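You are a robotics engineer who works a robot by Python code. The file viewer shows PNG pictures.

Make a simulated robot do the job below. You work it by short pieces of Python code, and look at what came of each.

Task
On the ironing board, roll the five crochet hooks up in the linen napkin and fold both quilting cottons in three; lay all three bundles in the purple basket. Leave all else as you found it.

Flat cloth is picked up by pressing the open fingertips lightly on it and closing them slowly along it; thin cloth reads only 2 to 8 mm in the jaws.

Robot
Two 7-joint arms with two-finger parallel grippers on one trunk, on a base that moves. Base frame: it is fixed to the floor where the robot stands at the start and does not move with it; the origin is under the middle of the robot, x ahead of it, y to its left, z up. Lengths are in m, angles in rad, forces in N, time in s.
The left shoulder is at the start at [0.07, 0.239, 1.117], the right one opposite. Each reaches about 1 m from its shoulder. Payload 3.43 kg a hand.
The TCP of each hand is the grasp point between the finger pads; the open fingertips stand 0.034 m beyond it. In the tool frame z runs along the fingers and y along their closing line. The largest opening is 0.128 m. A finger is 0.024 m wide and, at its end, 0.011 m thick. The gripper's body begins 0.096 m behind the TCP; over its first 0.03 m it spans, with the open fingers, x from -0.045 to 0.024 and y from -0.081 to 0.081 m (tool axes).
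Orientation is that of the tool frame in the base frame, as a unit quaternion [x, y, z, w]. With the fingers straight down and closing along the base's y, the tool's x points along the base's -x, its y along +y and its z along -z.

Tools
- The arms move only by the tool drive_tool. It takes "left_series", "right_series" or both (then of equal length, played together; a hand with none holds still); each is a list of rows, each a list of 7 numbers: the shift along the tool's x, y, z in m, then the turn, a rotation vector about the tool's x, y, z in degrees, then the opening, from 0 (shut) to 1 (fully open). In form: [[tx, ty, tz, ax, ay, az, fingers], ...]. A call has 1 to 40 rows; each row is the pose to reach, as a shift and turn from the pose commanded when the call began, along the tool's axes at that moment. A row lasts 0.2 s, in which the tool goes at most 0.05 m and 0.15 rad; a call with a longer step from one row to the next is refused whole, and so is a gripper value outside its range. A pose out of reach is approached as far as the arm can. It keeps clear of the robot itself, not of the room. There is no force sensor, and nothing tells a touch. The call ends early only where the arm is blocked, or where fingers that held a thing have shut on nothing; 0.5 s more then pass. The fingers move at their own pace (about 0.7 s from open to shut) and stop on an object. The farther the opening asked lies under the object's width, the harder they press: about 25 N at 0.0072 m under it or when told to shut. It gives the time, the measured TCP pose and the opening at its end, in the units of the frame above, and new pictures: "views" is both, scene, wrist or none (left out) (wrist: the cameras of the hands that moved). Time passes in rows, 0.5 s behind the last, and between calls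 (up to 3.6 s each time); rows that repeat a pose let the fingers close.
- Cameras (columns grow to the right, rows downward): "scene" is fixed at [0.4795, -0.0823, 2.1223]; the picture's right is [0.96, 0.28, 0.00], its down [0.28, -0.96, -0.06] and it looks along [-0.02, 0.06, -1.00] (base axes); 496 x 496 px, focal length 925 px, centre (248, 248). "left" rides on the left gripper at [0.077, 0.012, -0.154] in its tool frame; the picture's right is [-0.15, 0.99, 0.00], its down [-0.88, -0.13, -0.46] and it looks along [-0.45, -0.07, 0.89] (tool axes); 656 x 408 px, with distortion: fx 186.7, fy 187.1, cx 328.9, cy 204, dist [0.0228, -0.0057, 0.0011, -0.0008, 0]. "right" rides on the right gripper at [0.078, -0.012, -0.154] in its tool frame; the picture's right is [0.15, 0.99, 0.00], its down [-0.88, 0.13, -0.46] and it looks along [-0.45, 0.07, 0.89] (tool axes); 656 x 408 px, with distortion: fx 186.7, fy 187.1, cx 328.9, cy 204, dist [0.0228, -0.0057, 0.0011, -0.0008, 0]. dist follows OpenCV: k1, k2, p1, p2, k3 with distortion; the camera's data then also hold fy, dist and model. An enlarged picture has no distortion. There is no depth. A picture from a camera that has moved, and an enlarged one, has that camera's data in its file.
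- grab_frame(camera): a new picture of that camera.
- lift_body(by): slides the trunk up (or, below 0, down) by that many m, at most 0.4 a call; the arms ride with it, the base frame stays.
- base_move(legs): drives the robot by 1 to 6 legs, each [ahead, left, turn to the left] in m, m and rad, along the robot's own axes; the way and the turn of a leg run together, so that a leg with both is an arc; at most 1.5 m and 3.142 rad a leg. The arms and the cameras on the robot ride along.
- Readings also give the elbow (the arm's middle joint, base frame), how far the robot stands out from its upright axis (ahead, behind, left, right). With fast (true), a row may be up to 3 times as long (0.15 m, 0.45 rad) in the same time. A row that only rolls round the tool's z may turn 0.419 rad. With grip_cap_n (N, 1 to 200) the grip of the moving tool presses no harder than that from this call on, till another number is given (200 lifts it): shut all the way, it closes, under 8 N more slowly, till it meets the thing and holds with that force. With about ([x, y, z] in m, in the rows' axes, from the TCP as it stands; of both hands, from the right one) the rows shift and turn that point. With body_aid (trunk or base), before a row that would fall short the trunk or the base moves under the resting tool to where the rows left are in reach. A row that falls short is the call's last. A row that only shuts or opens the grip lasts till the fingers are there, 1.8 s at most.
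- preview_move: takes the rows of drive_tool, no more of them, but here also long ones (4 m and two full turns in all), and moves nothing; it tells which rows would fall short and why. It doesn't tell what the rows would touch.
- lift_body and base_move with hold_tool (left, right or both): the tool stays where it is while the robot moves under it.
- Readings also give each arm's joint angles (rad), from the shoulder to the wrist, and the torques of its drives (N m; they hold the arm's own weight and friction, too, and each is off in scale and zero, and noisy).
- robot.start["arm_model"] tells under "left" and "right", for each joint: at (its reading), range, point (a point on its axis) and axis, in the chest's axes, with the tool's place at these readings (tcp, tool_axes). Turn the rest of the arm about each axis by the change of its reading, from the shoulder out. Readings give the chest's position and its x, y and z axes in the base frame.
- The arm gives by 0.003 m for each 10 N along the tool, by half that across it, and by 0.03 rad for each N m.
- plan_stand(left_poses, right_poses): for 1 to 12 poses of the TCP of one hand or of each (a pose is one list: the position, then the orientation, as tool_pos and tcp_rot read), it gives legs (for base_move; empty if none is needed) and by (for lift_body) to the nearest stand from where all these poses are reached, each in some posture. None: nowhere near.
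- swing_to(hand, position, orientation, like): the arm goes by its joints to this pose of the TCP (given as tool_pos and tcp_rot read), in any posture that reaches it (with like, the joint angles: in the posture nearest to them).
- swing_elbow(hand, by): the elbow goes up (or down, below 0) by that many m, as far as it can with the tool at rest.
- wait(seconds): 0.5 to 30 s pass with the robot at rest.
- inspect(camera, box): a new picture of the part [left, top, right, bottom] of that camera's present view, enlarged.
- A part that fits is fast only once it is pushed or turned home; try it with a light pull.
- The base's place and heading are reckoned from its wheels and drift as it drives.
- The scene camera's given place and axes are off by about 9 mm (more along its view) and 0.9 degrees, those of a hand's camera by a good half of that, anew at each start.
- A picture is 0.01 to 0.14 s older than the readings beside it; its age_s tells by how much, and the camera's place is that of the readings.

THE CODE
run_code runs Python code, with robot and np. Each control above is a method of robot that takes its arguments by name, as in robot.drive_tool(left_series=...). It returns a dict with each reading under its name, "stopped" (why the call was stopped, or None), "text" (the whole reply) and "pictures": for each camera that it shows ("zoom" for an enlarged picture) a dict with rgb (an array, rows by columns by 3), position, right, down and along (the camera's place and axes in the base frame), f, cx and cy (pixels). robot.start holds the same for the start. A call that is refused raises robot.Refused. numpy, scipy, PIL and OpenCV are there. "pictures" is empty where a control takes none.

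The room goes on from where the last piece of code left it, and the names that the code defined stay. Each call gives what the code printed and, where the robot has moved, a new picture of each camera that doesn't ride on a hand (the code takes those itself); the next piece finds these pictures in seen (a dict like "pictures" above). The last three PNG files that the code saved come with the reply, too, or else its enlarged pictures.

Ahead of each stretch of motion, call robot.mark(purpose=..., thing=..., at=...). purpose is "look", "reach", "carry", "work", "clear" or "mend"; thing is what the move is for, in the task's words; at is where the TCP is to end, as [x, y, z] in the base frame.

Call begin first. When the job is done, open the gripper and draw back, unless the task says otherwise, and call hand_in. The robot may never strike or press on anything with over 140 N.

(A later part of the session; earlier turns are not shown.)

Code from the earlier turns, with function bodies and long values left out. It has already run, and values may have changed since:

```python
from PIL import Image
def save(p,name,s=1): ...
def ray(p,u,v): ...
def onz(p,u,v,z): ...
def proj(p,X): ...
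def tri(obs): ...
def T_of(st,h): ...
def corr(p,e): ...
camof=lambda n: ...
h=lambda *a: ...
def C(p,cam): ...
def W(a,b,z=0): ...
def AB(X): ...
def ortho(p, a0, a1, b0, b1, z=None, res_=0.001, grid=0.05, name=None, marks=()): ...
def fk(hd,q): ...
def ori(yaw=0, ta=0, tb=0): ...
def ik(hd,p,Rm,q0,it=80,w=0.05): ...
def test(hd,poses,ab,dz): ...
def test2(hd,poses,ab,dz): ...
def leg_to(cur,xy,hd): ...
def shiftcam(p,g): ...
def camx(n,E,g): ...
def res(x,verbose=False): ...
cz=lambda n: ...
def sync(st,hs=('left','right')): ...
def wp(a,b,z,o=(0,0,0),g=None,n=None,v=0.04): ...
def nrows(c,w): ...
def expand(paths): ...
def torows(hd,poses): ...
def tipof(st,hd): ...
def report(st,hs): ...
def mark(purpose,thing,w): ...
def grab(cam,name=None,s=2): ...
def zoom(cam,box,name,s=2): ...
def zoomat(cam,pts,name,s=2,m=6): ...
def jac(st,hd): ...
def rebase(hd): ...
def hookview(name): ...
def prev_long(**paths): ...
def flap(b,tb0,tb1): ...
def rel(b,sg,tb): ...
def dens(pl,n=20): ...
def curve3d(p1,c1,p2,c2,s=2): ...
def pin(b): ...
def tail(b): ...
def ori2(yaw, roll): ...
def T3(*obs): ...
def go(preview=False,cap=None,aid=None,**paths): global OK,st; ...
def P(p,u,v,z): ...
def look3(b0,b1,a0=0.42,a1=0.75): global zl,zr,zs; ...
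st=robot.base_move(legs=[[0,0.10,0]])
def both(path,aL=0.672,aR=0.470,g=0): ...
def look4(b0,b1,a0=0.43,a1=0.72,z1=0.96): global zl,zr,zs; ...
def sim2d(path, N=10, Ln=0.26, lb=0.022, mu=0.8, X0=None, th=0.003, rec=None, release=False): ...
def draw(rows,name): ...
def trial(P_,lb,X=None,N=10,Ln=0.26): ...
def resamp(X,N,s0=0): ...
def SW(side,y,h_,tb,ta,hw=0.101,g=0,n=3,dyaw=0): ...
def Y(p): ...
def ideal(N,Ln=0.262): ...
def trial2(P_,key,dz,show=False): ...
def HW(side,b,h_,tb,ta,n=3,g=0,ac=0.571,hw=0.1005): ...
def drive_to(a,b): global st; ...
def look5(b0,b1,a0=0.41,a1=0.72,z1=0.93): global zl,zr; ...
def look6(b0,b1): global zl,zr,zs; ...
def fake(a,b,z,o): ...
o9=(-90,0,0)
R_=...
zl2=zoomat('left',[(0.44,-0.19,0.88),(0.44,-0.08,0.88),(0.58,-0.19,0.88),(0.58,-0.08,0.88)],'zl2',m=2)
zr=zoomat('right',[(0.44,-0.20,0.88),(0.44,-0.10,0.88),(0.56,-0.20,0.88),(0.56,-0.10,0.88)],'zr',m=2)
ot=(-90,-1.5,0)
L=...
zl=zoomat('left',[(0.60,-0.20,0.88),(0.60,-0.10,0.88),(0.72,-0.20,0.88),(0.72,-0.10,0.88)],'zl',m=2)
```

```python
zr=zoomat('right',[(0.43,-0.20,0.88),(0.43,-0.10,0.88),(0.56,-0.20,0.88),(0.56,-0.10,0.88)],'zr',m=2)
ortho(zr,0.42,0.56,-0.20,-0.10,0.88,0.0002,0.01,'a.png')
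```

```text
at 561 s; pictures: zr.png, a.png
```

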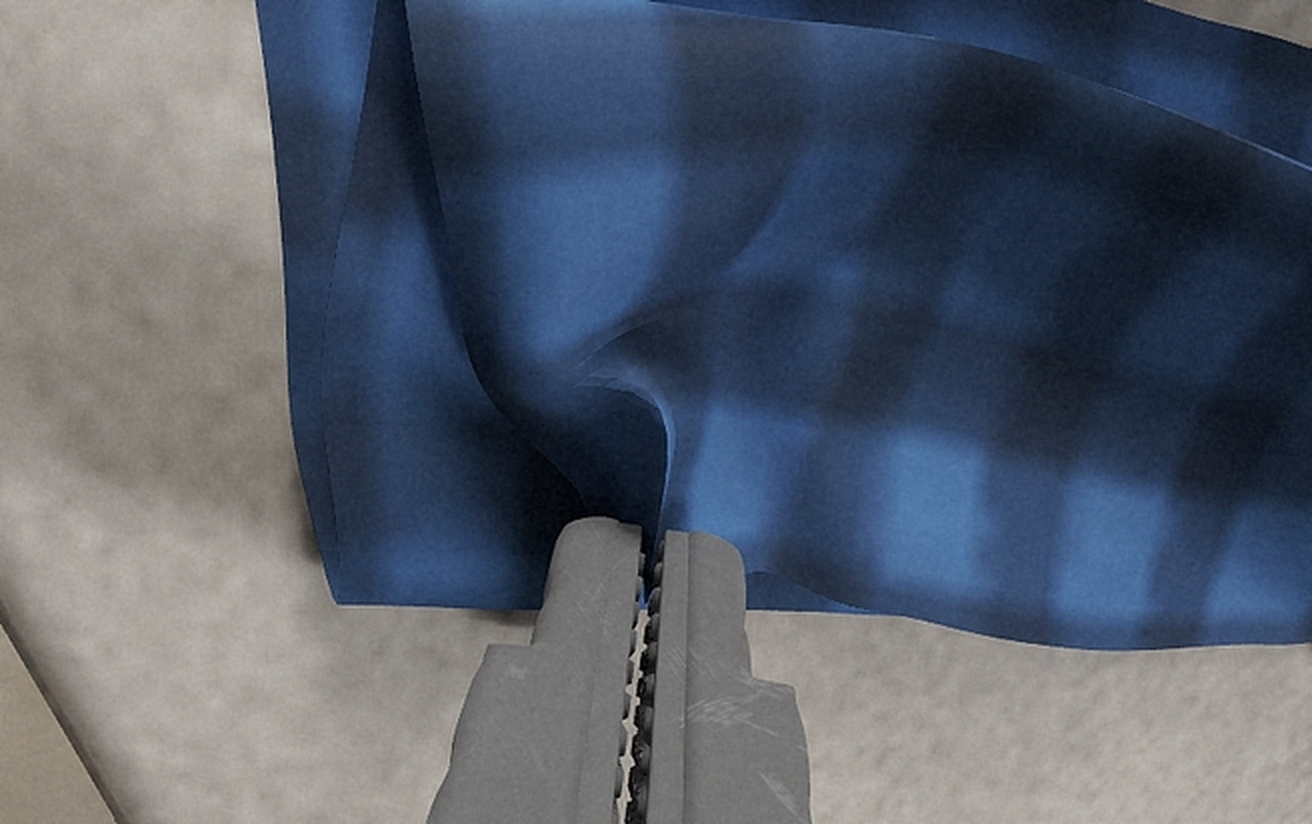

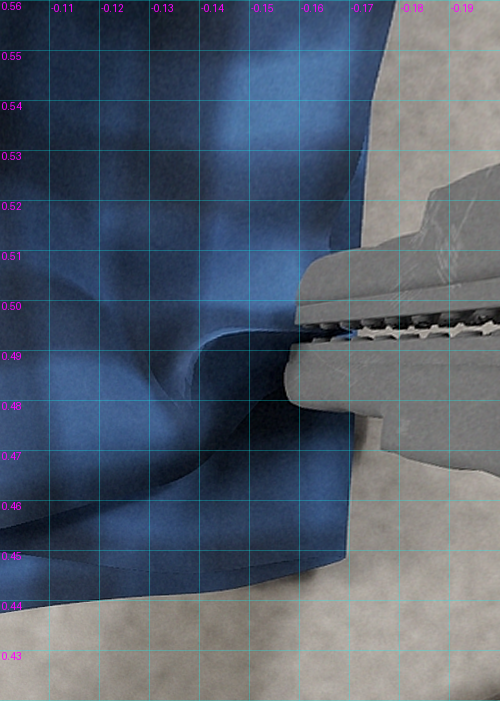

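```python
ot=(-90,1.5,0)
R_=[wp(0.478,-0.167,0.897,(-90,16,0),g=0.026,n=3),wp(0.466,-0.167,0.895,(-90,4,0),g=0.058,n=3),wp(0.466,-0.167,0.8785,ot,g=0.058,n=3)]
L=[wp(0.655,-0.1765,0.886,(-90,-10,0),g=0,n=3),wp(0.657,-0.1765,0.889,(-90,-18,0),g=0,n=3),wp(0.657,-0.1765,0.889,(-90,-18,0),g=0,n=3)]
mark('mend','blue quilting cotton',wp(0.493,-0.167,0.8785,ot))
prev_long(left=L,right=R_)
go(left=L,right=R_,cap=200)
if OK: go(right=[wp(0.493,-0.167,0.8785,ot,g=0.0,n=10),wp(0.493,-0.167,0.8785,ot,g=0.0,n=1)])
if OK and st['right_finger_gap']>0.0012:
    mark('carry','blue quilting cotton',wp(0.66,-0.57,0.77,o9))
    go(left=[wp(0.661,-0.172,0.915,(-90,-10,0),g=0,n=4)],right=[wp(0.485,-0.166,0.915,(-90,12,0),g=0,n=4)])
look5(-0.20,-0.06,z1=0.92)
```

```text
every row is in reach
left tip [ 0.657  -0.1765  0.8886] err [-0.1479  0.0564 -0.3359] mm rot [-0.2 -0.2  0.1] gap 0.0026 
   q [1.649, 0.178, -1.639, 1.049, 1.902, -1.759, -0.682] tau [29.59, -0.28, 5.08, 0.74, 0.38, -0.12, 0.04]
right tip [ 0.4661 -0.1659  0.8805] err [0.1114 1.0555 2.0117] mm rot [ 0.  -0.1 -0.1] gap 0.0576 
   q [1.792, 0.157, -1.714, 1.95, -1.436, 1.398, 0.197] tau [23.42, 1.15, 10.07, -2.73, 0.23, 0.36, 0.06]
stopped None clock 563.5 chest z 1.1175
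right tip [ 0.4912 -0.1655  0.881 ] err [-1.5944  1.6069  2.5117] mm rot [0.  0.3 0. ] gap 0.0084 
   q [1.782, 0.161, -1.714, 1.871, -1.428, 1.41, 0.112] tau [23.52, 1.71, 8.67, -4.02, -0.78, 0.52, 0.03]
stopped None clock 565.9 chest z 1.1174
left tip [ 0.6608 -0.172   0.9139] err [-0.1766  0.1227 -1.0835] mm rot [-0.2  0.2 -0.1] gap 0.0025 
   q [1.714, 0.244, -1.648, 1.22, 1.861, -1.672, -0.595] tau [29.8, -0.6, 6.23, -0.03, 0.44, -0.17, 0.12]
right tip [ 0.4855 -0.1653  0.9147] err [ 0.4944  0.6983 -0.257 ] mm rot [-0.  -0.   0.1] gap 0.0028 
   q [1.878, 0.147, -1.707, 2.018, -1.541, 1.421, 0.29] tau [25.3, 1.39, 11.49, -3.09, -0.05, 0.33, 0.14]
stopped None clock 567.4 chest z 1.1174
at 567 s; pictures: scene, zl.png, zr.png
```

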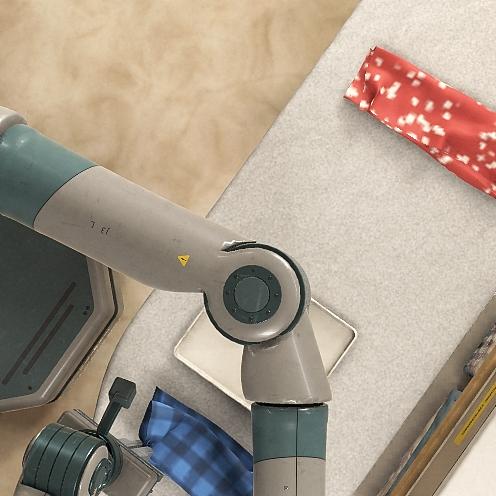

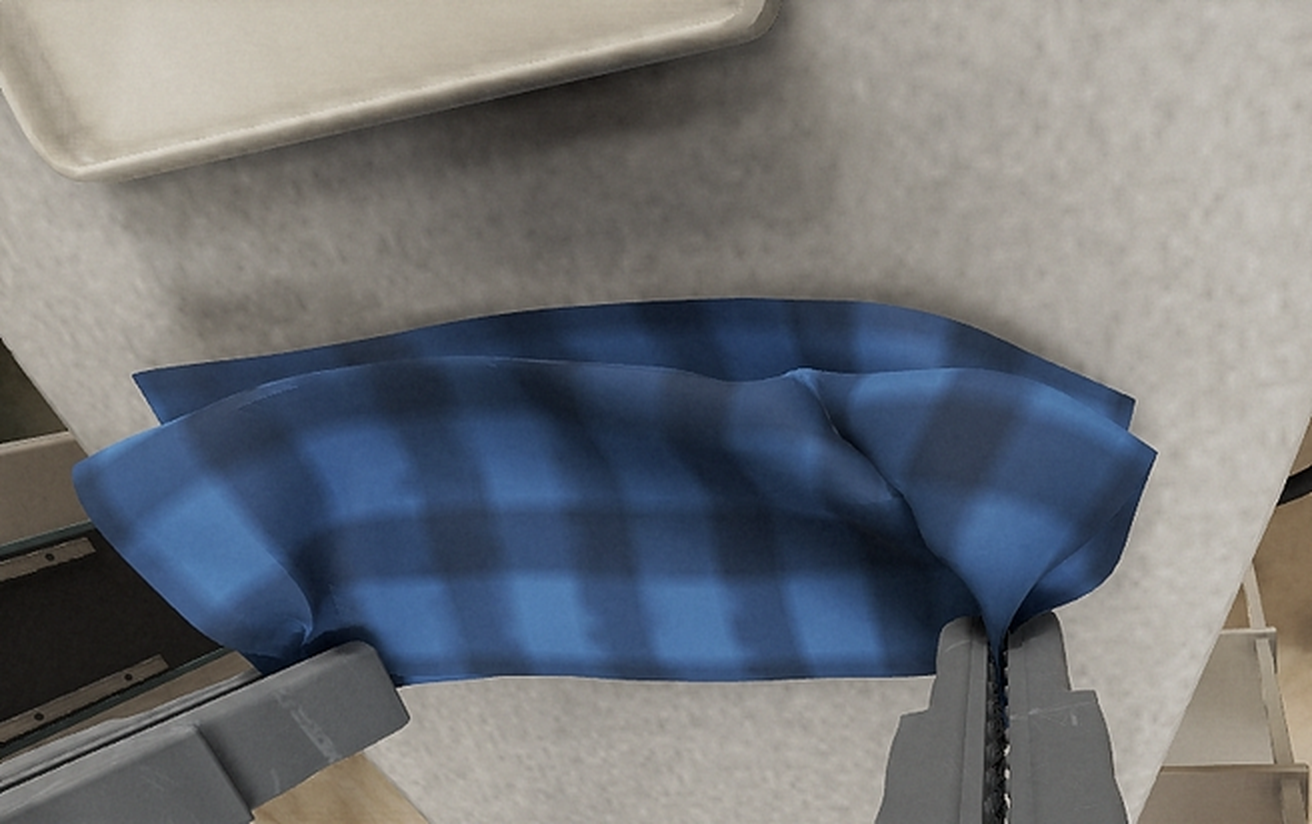

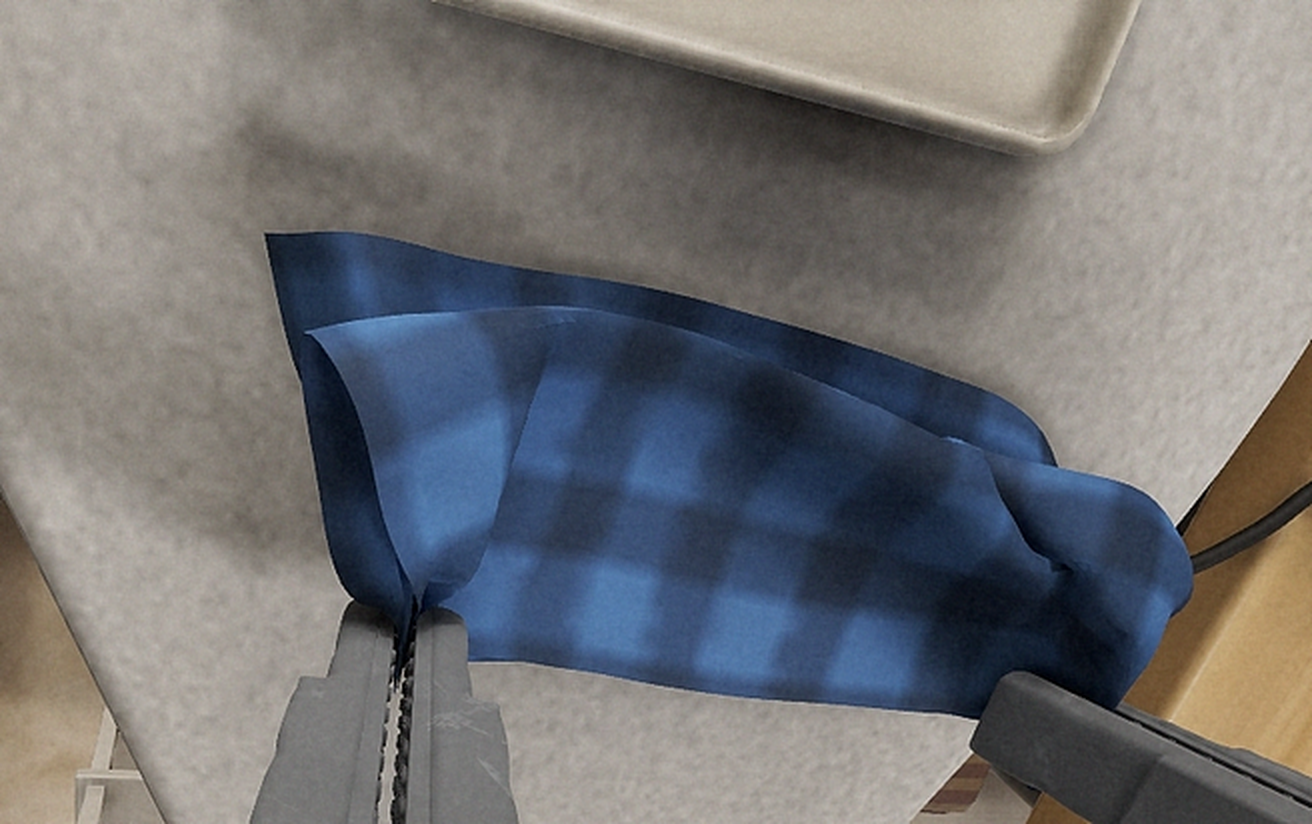

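```python
aL,aR=0.660,0.486
go(left=[wp(aL,-0.172,0.985,(-90,-6,0),g=0,n=5)],right=[wp(aR,-0.168,0.985,(-90,16,0),g=0,n=5)])
if OK and min(st['left_finger_gap'],st['right_finger_gap'])>0.0012:
    drive_to(0.0,-0.612)
zl=zoomat('left',[(0.42,-0.62,0.78),(0.42,-0.44,0.82),(0.77,-0.62,0.78),(0.77,-0.44,0.82),(0.45,-0.48,0.95),(0.70,-0.48,0.95),(0.47,-0.57,0.98)],'zl',m=4)
zr=zoomat('right',[(0.37,-0.62,0.78),(0.37,-0.44,0.82),(0.77,-0.62,0.78),(0.77,-0.44,0.82),(0.45,-0.48,0.95),(0.70,-0.48,0.95),(0.68,-0.57,0.98)],'zr',m=4)
```

```text
left tip [ 0.66   -0.1719  0.9844] err [-0.0218  0.108  -0.6137] mm rot [-0.1 -0.1 -0.1] gap 0.0025 
   q [1.824, 0.257, -1.625, 1.258, 1.885, -1.707, -0.559] tau [28.61, -0.59, 6.4, -0.32, 0.43, -0.08, 0.0]
right tip [ 0.4863 -0.1667  0.9845] err [ 0.354   1.4148 -0.4829] mm rot [-0.2  0.1 -0. ] gap 0.0028 
   q [1.998, 0.157, -1.637, 2.018, -1.461, 1.471, 0.279] tau [24.39, 1.79, 11.2, -4.1, -0.08, 0.44, 0.11]
stopped None clock 569.0 chest z 1.1167
[ 0.003 -0.387  0.005] None [ 0.0002 -0.6039  0.    ] -0.354 [ 0.6621 -0.5523  0.9846] [ 0.4884 -0.547   0.9847] 0.0025 0.0028 571.8
at 572 s; pictures: scene, zl.png, zr.png
```

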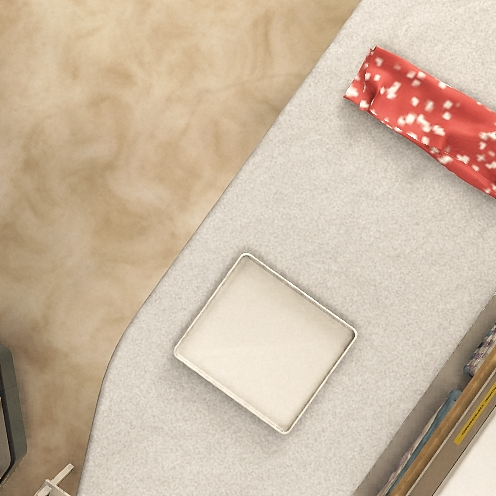

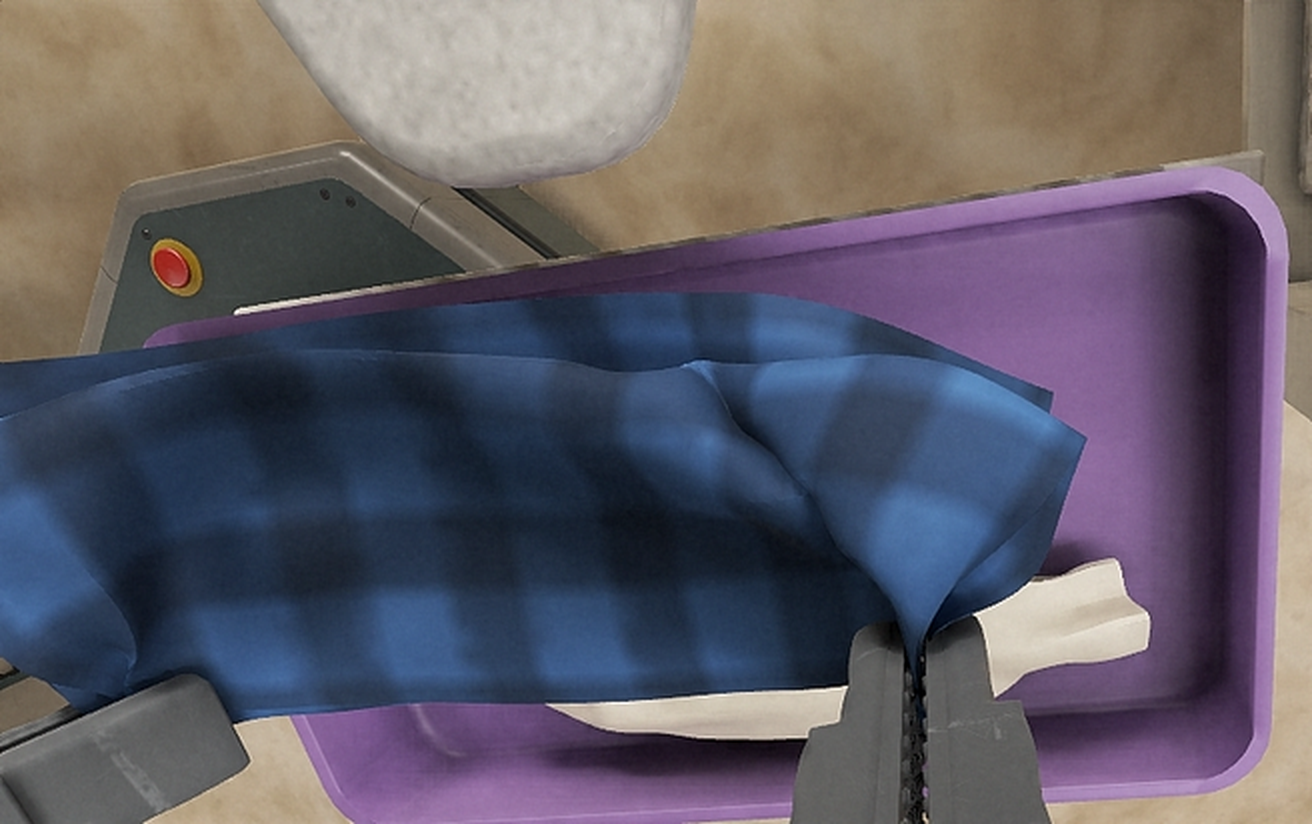

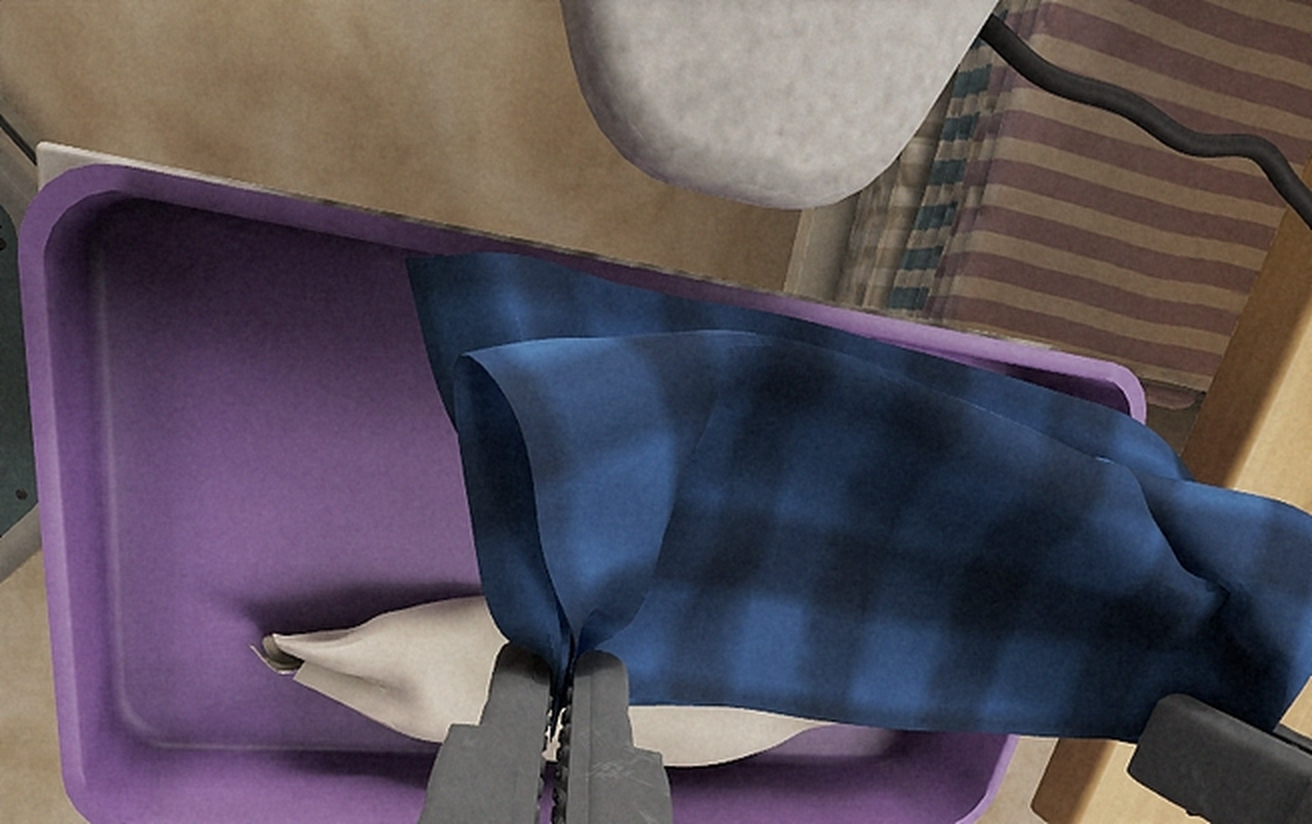

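```python
pl=grab('left','l.png'); pr=grab('right','r.png'); ps=grab('scene','s.png')
```

```text
at 572 s; pictures: l.png.png, r.png.png, s.png.png
```

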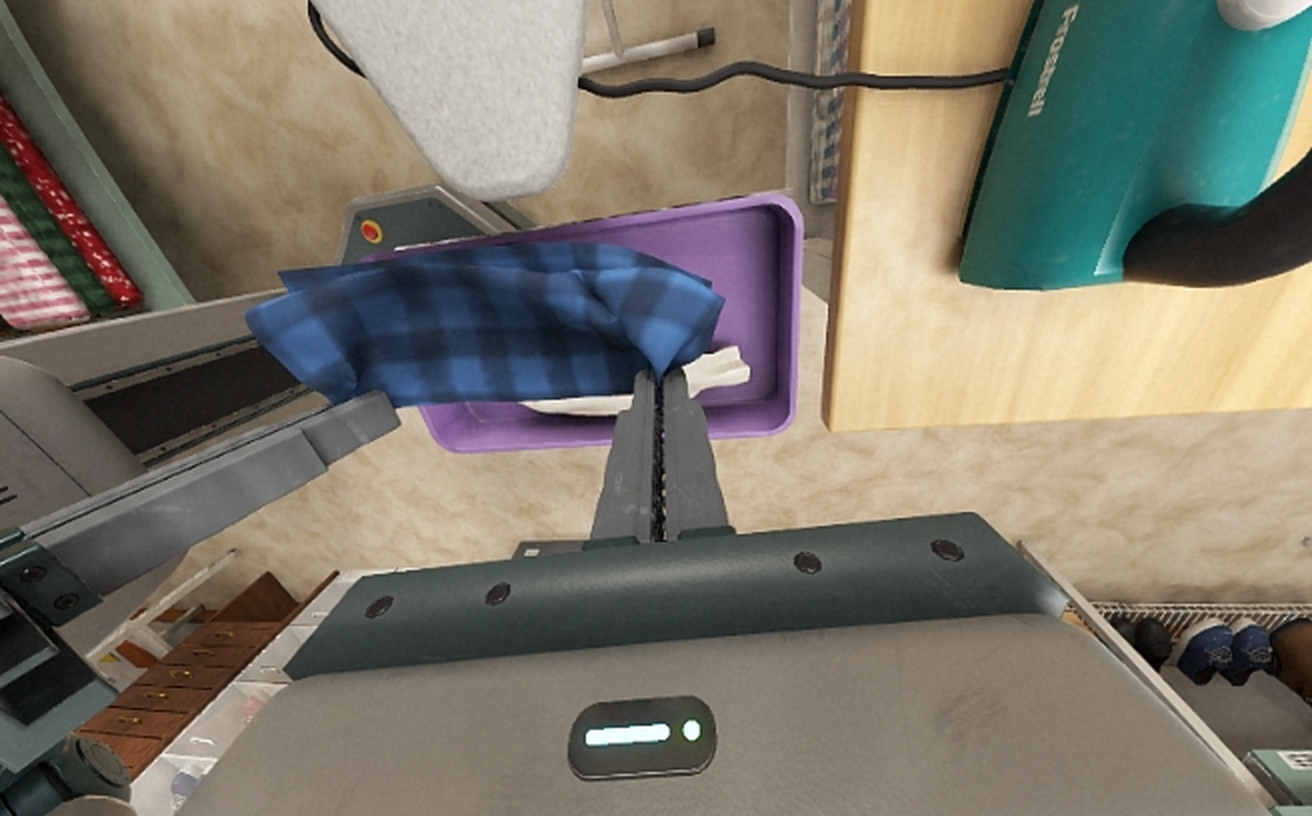

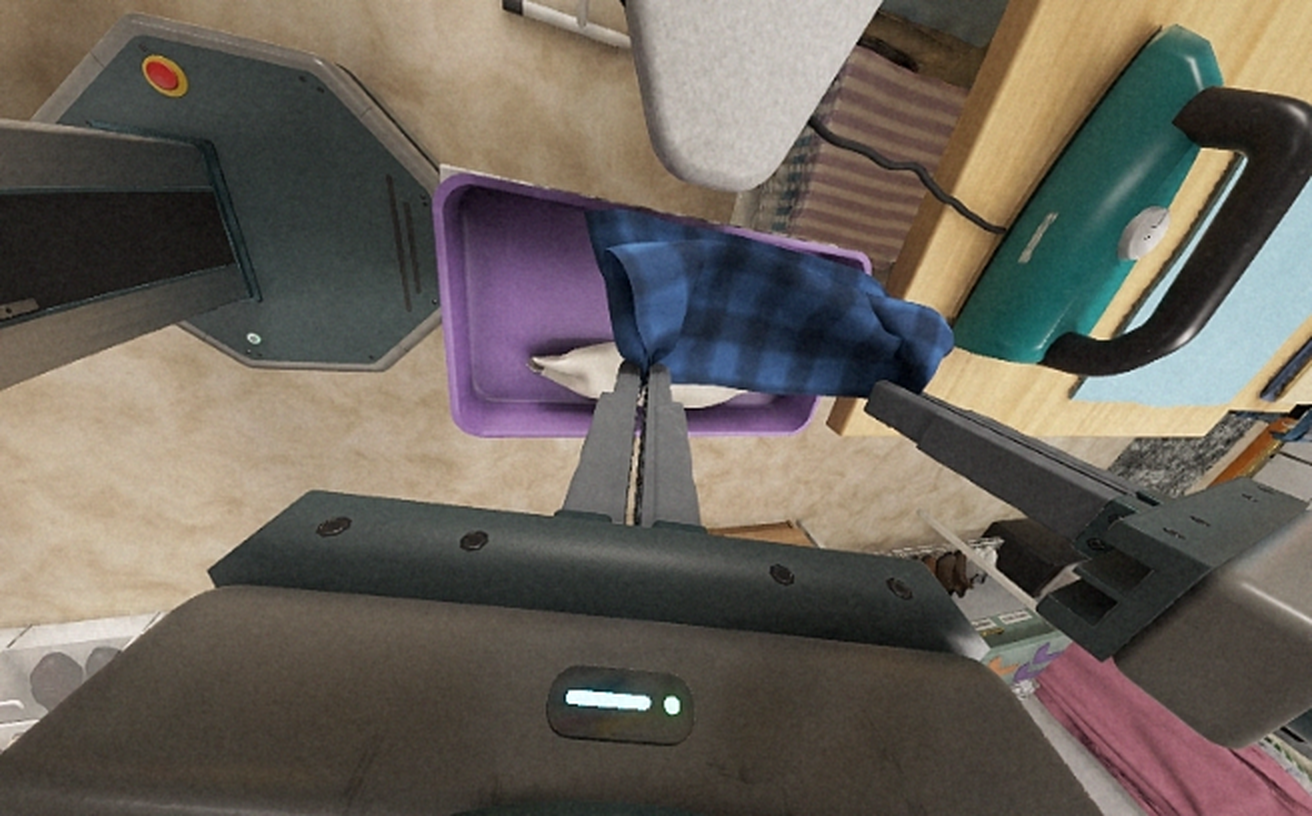

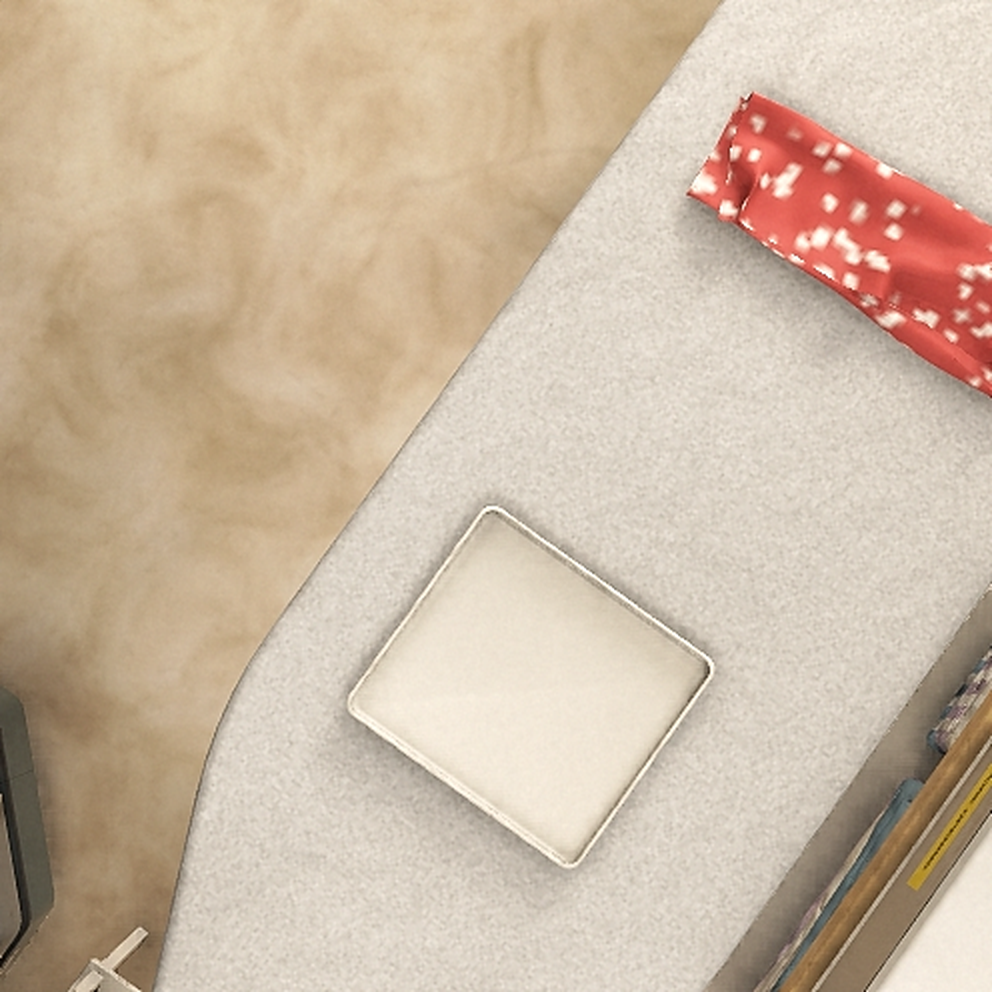

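```python
a=ortho(pl,0.33,0.82,-0.72,-0.40,z=0.825,res_=0.0006,name='o1.png')
b=ortho(pr,0.33,0.82,-0.72,-0.40,z=0.825,res_=0.0006,name='o2.png')
im=Image.new('RGB',(a.width*2,a.height)); im.paste(a,(0,0)); im.paste(b,(a.width,0)); im.save('o1.png')
zl=zoom('left',[110,105,380,215],'zl'); zr=zoom('right',[250,90,490,215],'zr')
print(st['clock'],tipof(st,'left'),tipof(st,'right'))
```

```text
571.8 [ 0.6621 -0.5523  0.9846] [ 0.4884 -0.547   0.9847]
at 572 s; pictures: o1.png, zl.png, zr.png
```

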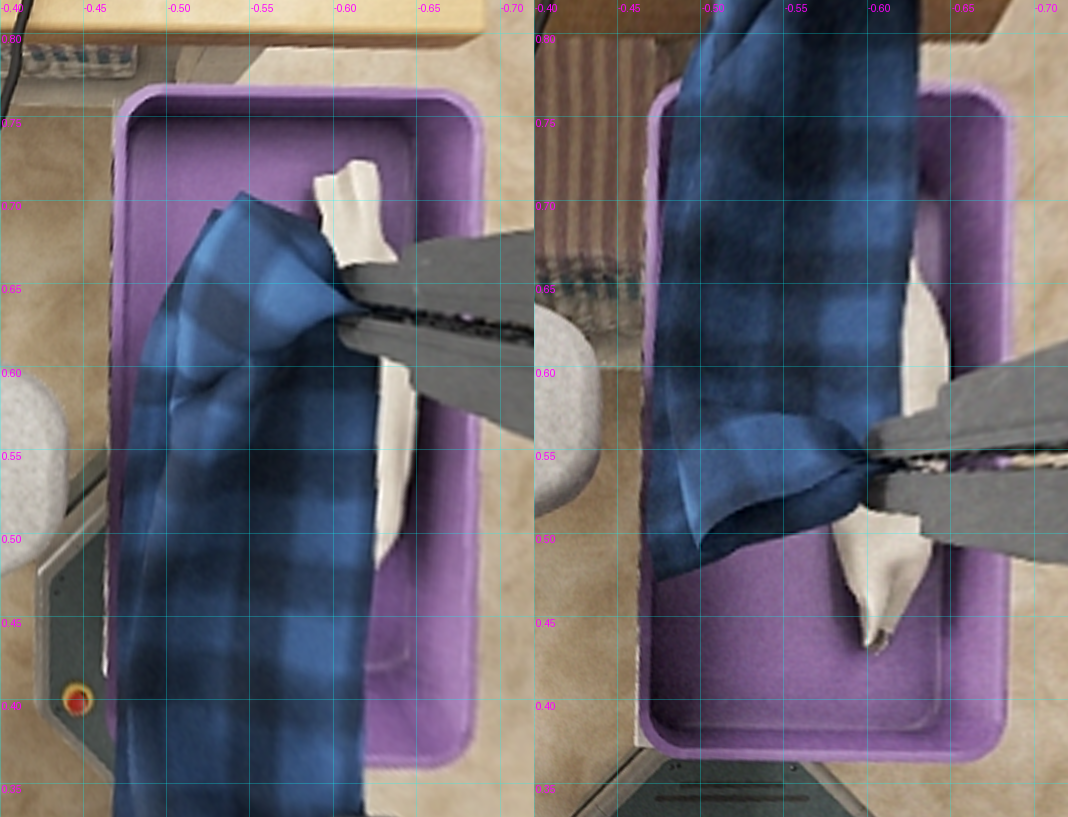

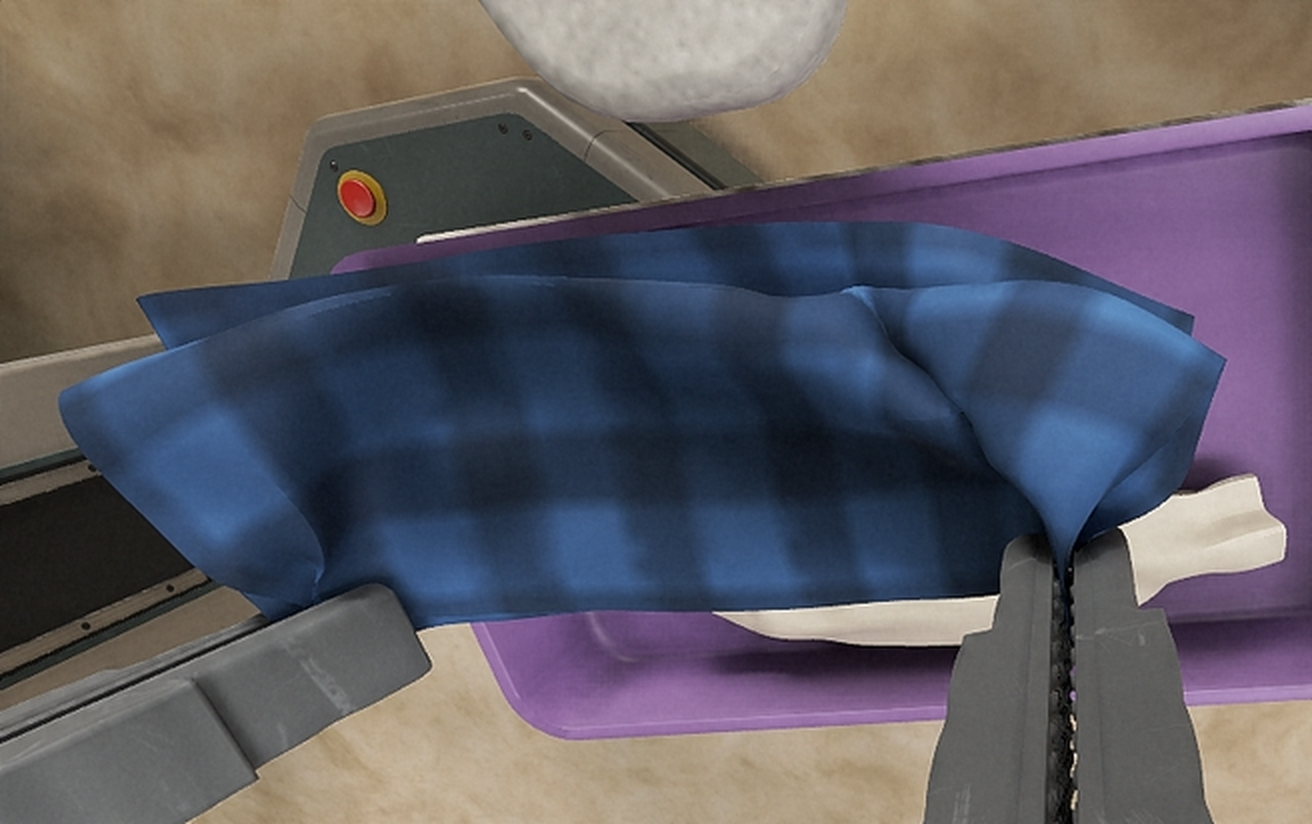

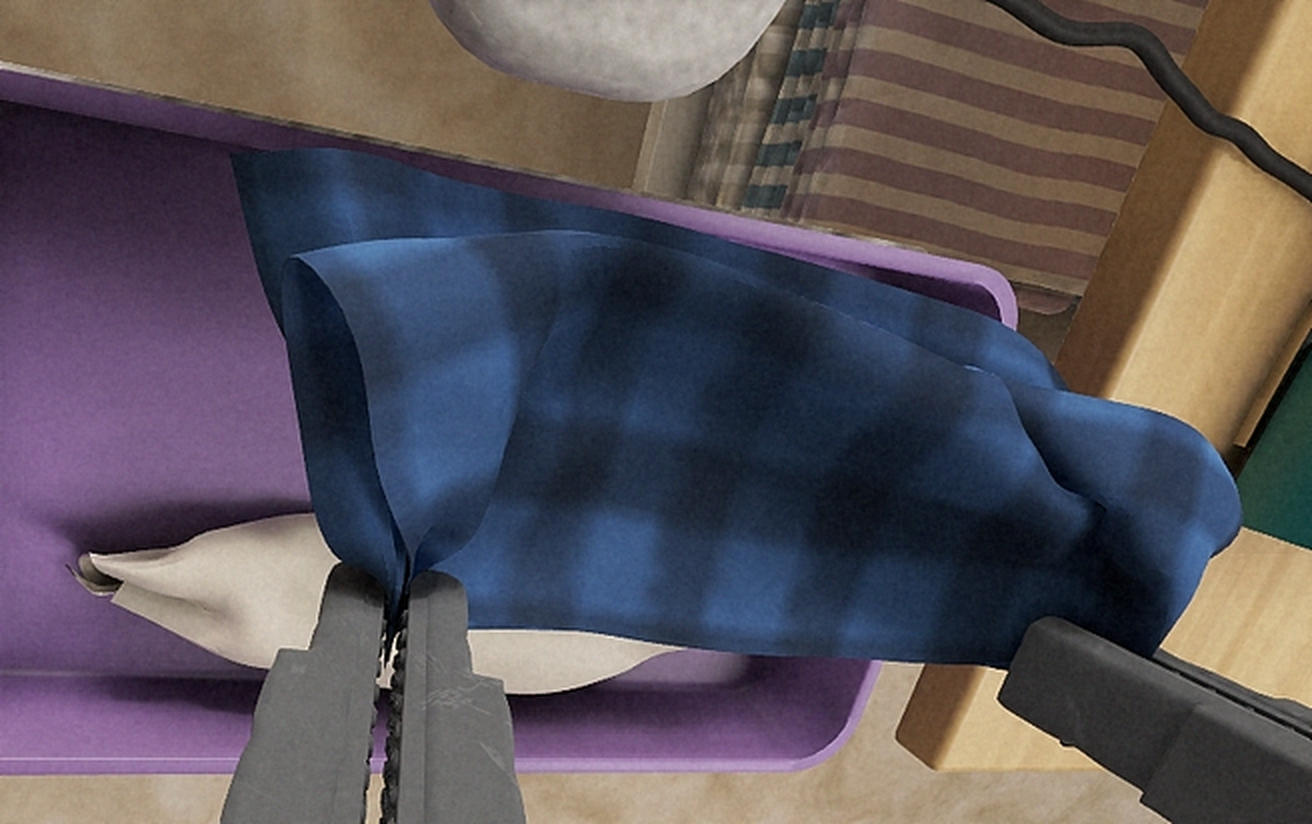

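```python
print(T3((zl,137,297),(zr,231,155)), T3((zl,62,400),(zr,292,260)), T3((zl,855,290),(zr,972,368)))
print('roll', P(zr,300,515,0.772),P(zr,200,535,0.772),P(zr,90,555,0.768),P(zl,1180,492,0.768),P(zl,1255,478,0.768), P(zr,520,693,0.772))
print('floor edge', P(zr,10,105,0.76),P(zl,1300,140,0.76),P(zr,200,672,0.76))
```

```text
(array([ 0.455 , -0.4693,  0.9669]), [0.0018, 0.0018]) (array([ 0.4614, -0.4836,  0.9982]), [0.0006, 0.0006]) (array([ 0.6237, -0.4892,  0.9647]), [0.0002, 0.0002])
roll [ 0.5117 -0.598   0.772 ] [ 0.4732 -0.6086  0.772 ] [ 0.4325 -0.6206  0.768 ] [ 0.6828 -0.6126  0.768 ] [ 0.716  -0.6098  0.768 ] [ 0.6233 -0.6777  0.772 ]
floor edge [ 0.4073 -0.4715  0.76  ] [ 0.7405 -0.4799  0.76  ] [ 0.4777 -0.675   0.76  ]
at 572 s; pictures: none, as the robot has not moved
```

```python
oL=(-90,-4,0); oR=(-90,12,0)
wl=wp(0.654,-0.573,0.769,oL,n=3); wr=wp(0.480,-0.571,0.769,oR,n=3)
mark('carry','blue quilting cotton',wl)
go(left=[wp(0.656,-0.574,0.90,oL,n=4),wp(0.654,-0.576,0.795,oL,n=5),wl],
   right=[wp(0.482,-0.572,0.90,oR,n=4),wp(0.480,-0.574,0.795,oR,n=5),wr])
pl=grab('left'); pr=grab('right')
zl=zoom('left',[90,70,420,260],'zl'); zr=zoom('right',[230,70,560,260],'zr')
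```

```text
left tip [ 0.6545 -0.5718  0.7734] err [0.5701 1.1247 4.3828] mm rot [ 0.2  0.  -0.1] gap 0.0025 
   q [1.56, 0.243, -1.751, 1.347, 1.662, -1.426, -0.478] tau [22.07, -3.06, 4.35, 2.13, 0.52, 0.48, 0.0]
right tip [ 0.48   -0.5712  0.7691] err [-0.1052 -0.1047  0.043 ] mm rot [-0.2 -0.2  0.1] gap 0.0028 
   q [1.663, 0.164, -1.904, 2.079, -1.857, 1.328, 0.4] tau [24.47, 0.26, 11.21, -1.78, -0.01, 0.25, 0.04]
stopped None clock 574.9 chest z 1.1148
at 575 s; pictures: scene, zl.png, zr.png
```

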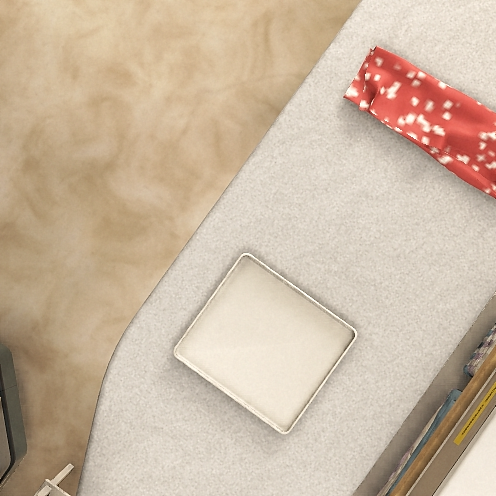

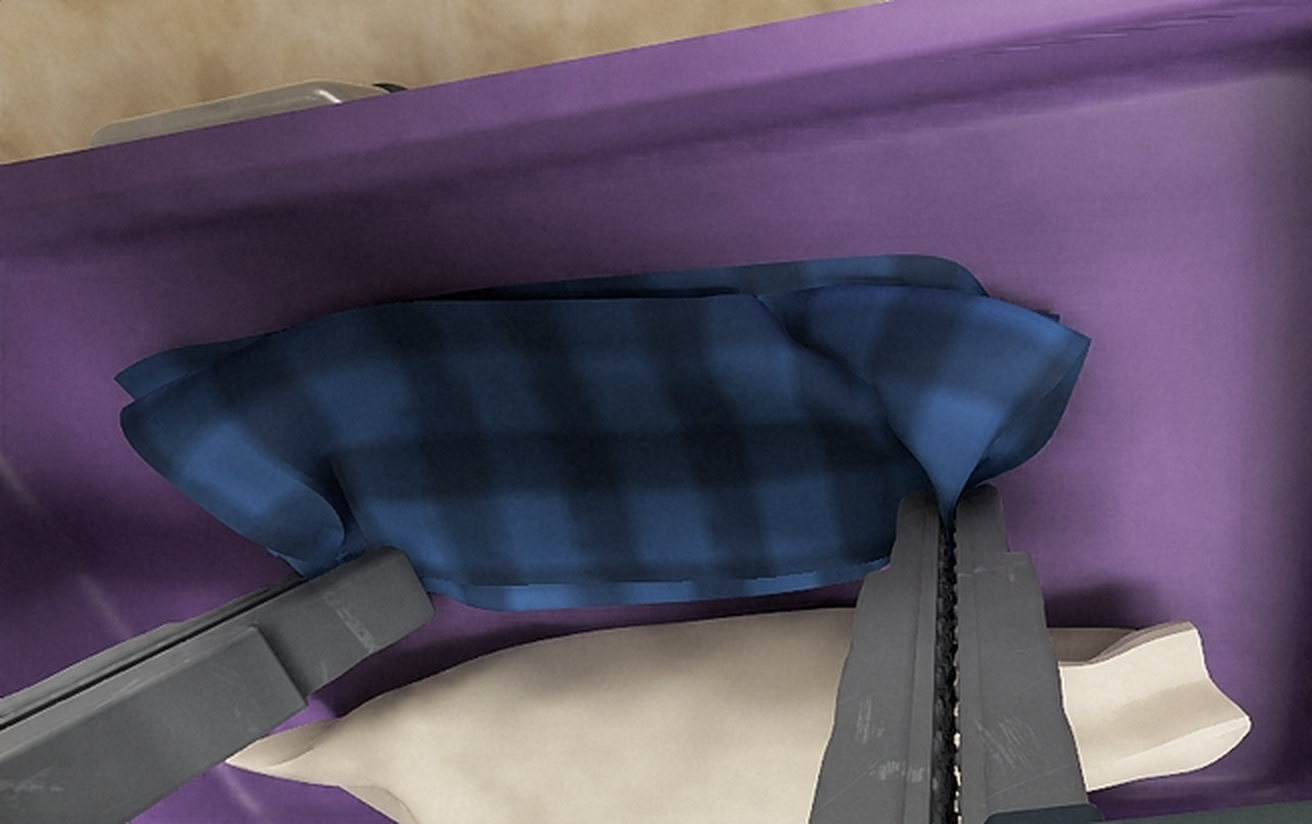

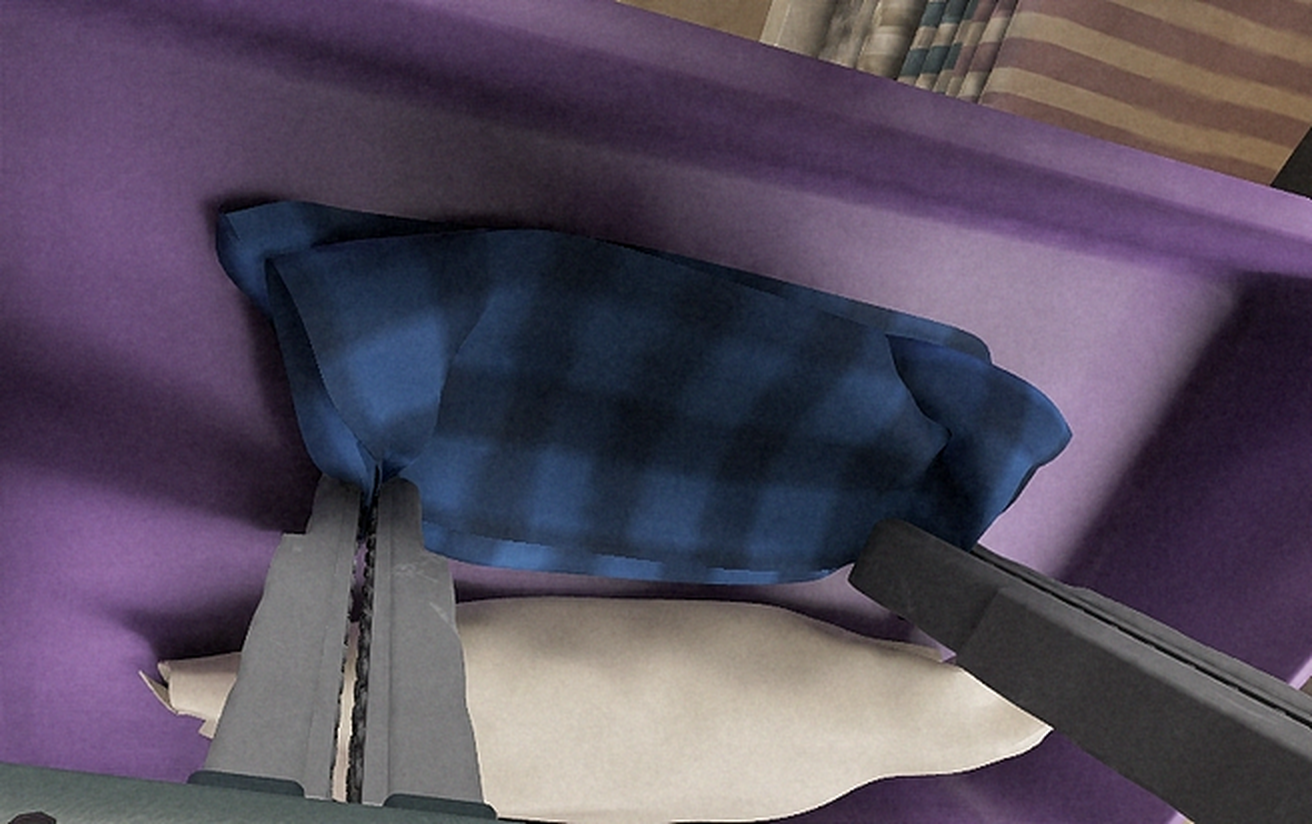

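```python
r=robot.grab_frame(camera='left'); print(r['text'][:1800])
print(st['text'][:2500])
print(T3((zl,115,378),(zr,222,213)), T3((zl,122,410),(zr,270,260)), T3((zl,757,295),(zr,886,336)),T3((zl,1090,338),(zr,1071,432)))
print([P(zl,u,v,0.763) for u,v in [(400,299),(700,272),(930,255),(1058,315),(520,610),(800,587)]])
print([P(zr,u,v,0.763) for u,v in [(290,202),(600,238),(960,328),(500,572),(780,583)]])
```

```text
taken
clock: 574.9
left_tool_pos: [0.4164, -0.765, 0.8073]
left_tcp_rot: [0.821, 0.57, -0.019, -0.03]
left_finger_gap: 0.0025
left_joint angles: [1.56, 0.243, -1.751, 1.347, 1.662, -1.426, -0.478]
left_joint torques: [22.07, -3.06, 4.35, 2.13, 0.52, 0.48, 0.0]
left_elbow: [0.358, -0.445, 1.105]
right_tool_pos: [0.2441, -0.7001, 0.8023]
right_tcp_rot: [0.816, 0.568, 0.06, 0.088]
right_finger_gap: 0.0028
right_joint angles: [1.663, 0.164, -1.904, 2.079, -1.857, 1.328, 0.4]
right_joint torques: [24.47, 0.26, 11.21, -1.78, -0.01, 0.25, 0.04]
right_elbow: [0.157, -0.999, 1.144]
left joints allow a turn about the tool's z of: [2.443, -3.491]
right joints allow a turn about the tool's z of: [2.793, -3.491]
trunk travel left (down, up): [-0.597, 0.343]
robot x, y, heading: [-0.2103, -0.5661, -0.354]
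stands out: [0.73, 0.3, 0.39, 0.36]
chest position: [-0.2081, -0.5665, 1.1148]
chest axes: [[0.9378, -0.3472, -0.0038], [0.3472, 0.9378, -0.0004], [0.0037, -0.001, 1.0]]
(array([ 0.4397, -0.5029,  0.7725]), [0.0001, 0.0001]) (array([ 0.4495, -0.5098,  0.7829]), [0.0002, 0.0002]) (array([ 0.6178, -0.5074,  0.7715]), [0.0005, 0.0005]) (array([ 0.6942, -0.5266,  0.7767]), [0.0002, 0.0002])
[array([ 0.5215, -0.4956,  0.763 ]), array([ 0.6022, -0.5005,  0.763 ]), array([ 0.6591, -0.5047,  0.763 ]), array([ 0.6879, -0.5226,  0.763 ]), array([ 0.5145, -0.5886,  0.763 ]), array([ 0.6059, -0.5901,  0.763 ])]
[array([ 0.4544, -0.499 ,  0.763 ]), array([ 0.5307, -0.4958,  0.763 ]), array([ 0.6506, -0.5035,  0.763 ]), array([ 0.5261, -0.5903,  0.763 ]), array([ 0.6274, -0.5902,  0.763 ])]
at 575 s; pictures: none, as the robot has not moved
```

```python
print([np.round(j['range'],2) for j in robot.start['arm_model']['left']['joints']] if 'joints' in robot.start['arm_model']['left'] else robot.start['arm_model']['left'].keys())
wl=wp(0.675,-0.565,0.90,oL,g=0.05); wr=wp(0.459,-0.565,0.90,oR,g=0.05)
mark('clear','blue quilting cotton',wl)
go(left=[wp(0.675,-0.573,0.775,oL,g=0.046,n=5),wp(0.675,-0.573,0.776,oL,g=0.046,n=1),wp(0.676,-0.573,0.81,oL,g=0.048,n=2),wl],
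   right=[wp(0.459,-0.571,0.771,oR,g=0.046,n=5),wp(0.459,-0.571,0.772,oR,g=0.046,n=1),wp(0.458,-0.571,0.81,oR,g=0.048,n=2),wr],cap=200)
pts=[(a,b,0.76) for a in (0.39,0.75) for b in (-0.47,-0.66)]
zl=zoomat('left',pts,'zl',m=3); zr=zoomat('right',pts,'zr',m=3)
```

```text
dict_keys(['at', 'range', 'point', 'axis', 'slides', 'tcp', 'tool_axes'])
left tip [ 0.6753 -0.5644  0.8993] err [ 0.4475  0.6755 -0.7172] mm rot [-0.   0.3 -0.1] gap 0.0485 
   q [1.707, 0.241, -1.658, 1.276, 1.775, -1.593, -0.546] tau [30.1, -1.11, 6.64, 0.23, 0.4, -0.13, 0.0]
right tip [ 0.4596 -0.565   0.8996] err [ 0.593   0.0017 -0.357 ] mm rot [ 0. -0.  0.] gap 0.0488 
   q [1.866, 0.176, -1.717, 2.135, -1.574, 1.417, 0.382] tau [24.62, 0.27, 11.37, -3.25, 0.1, 0.46, 0.03]
stopped None clock 578.0 chest z 1.1168
at 578 s; pictures: scene, zl.png, zr.png
```

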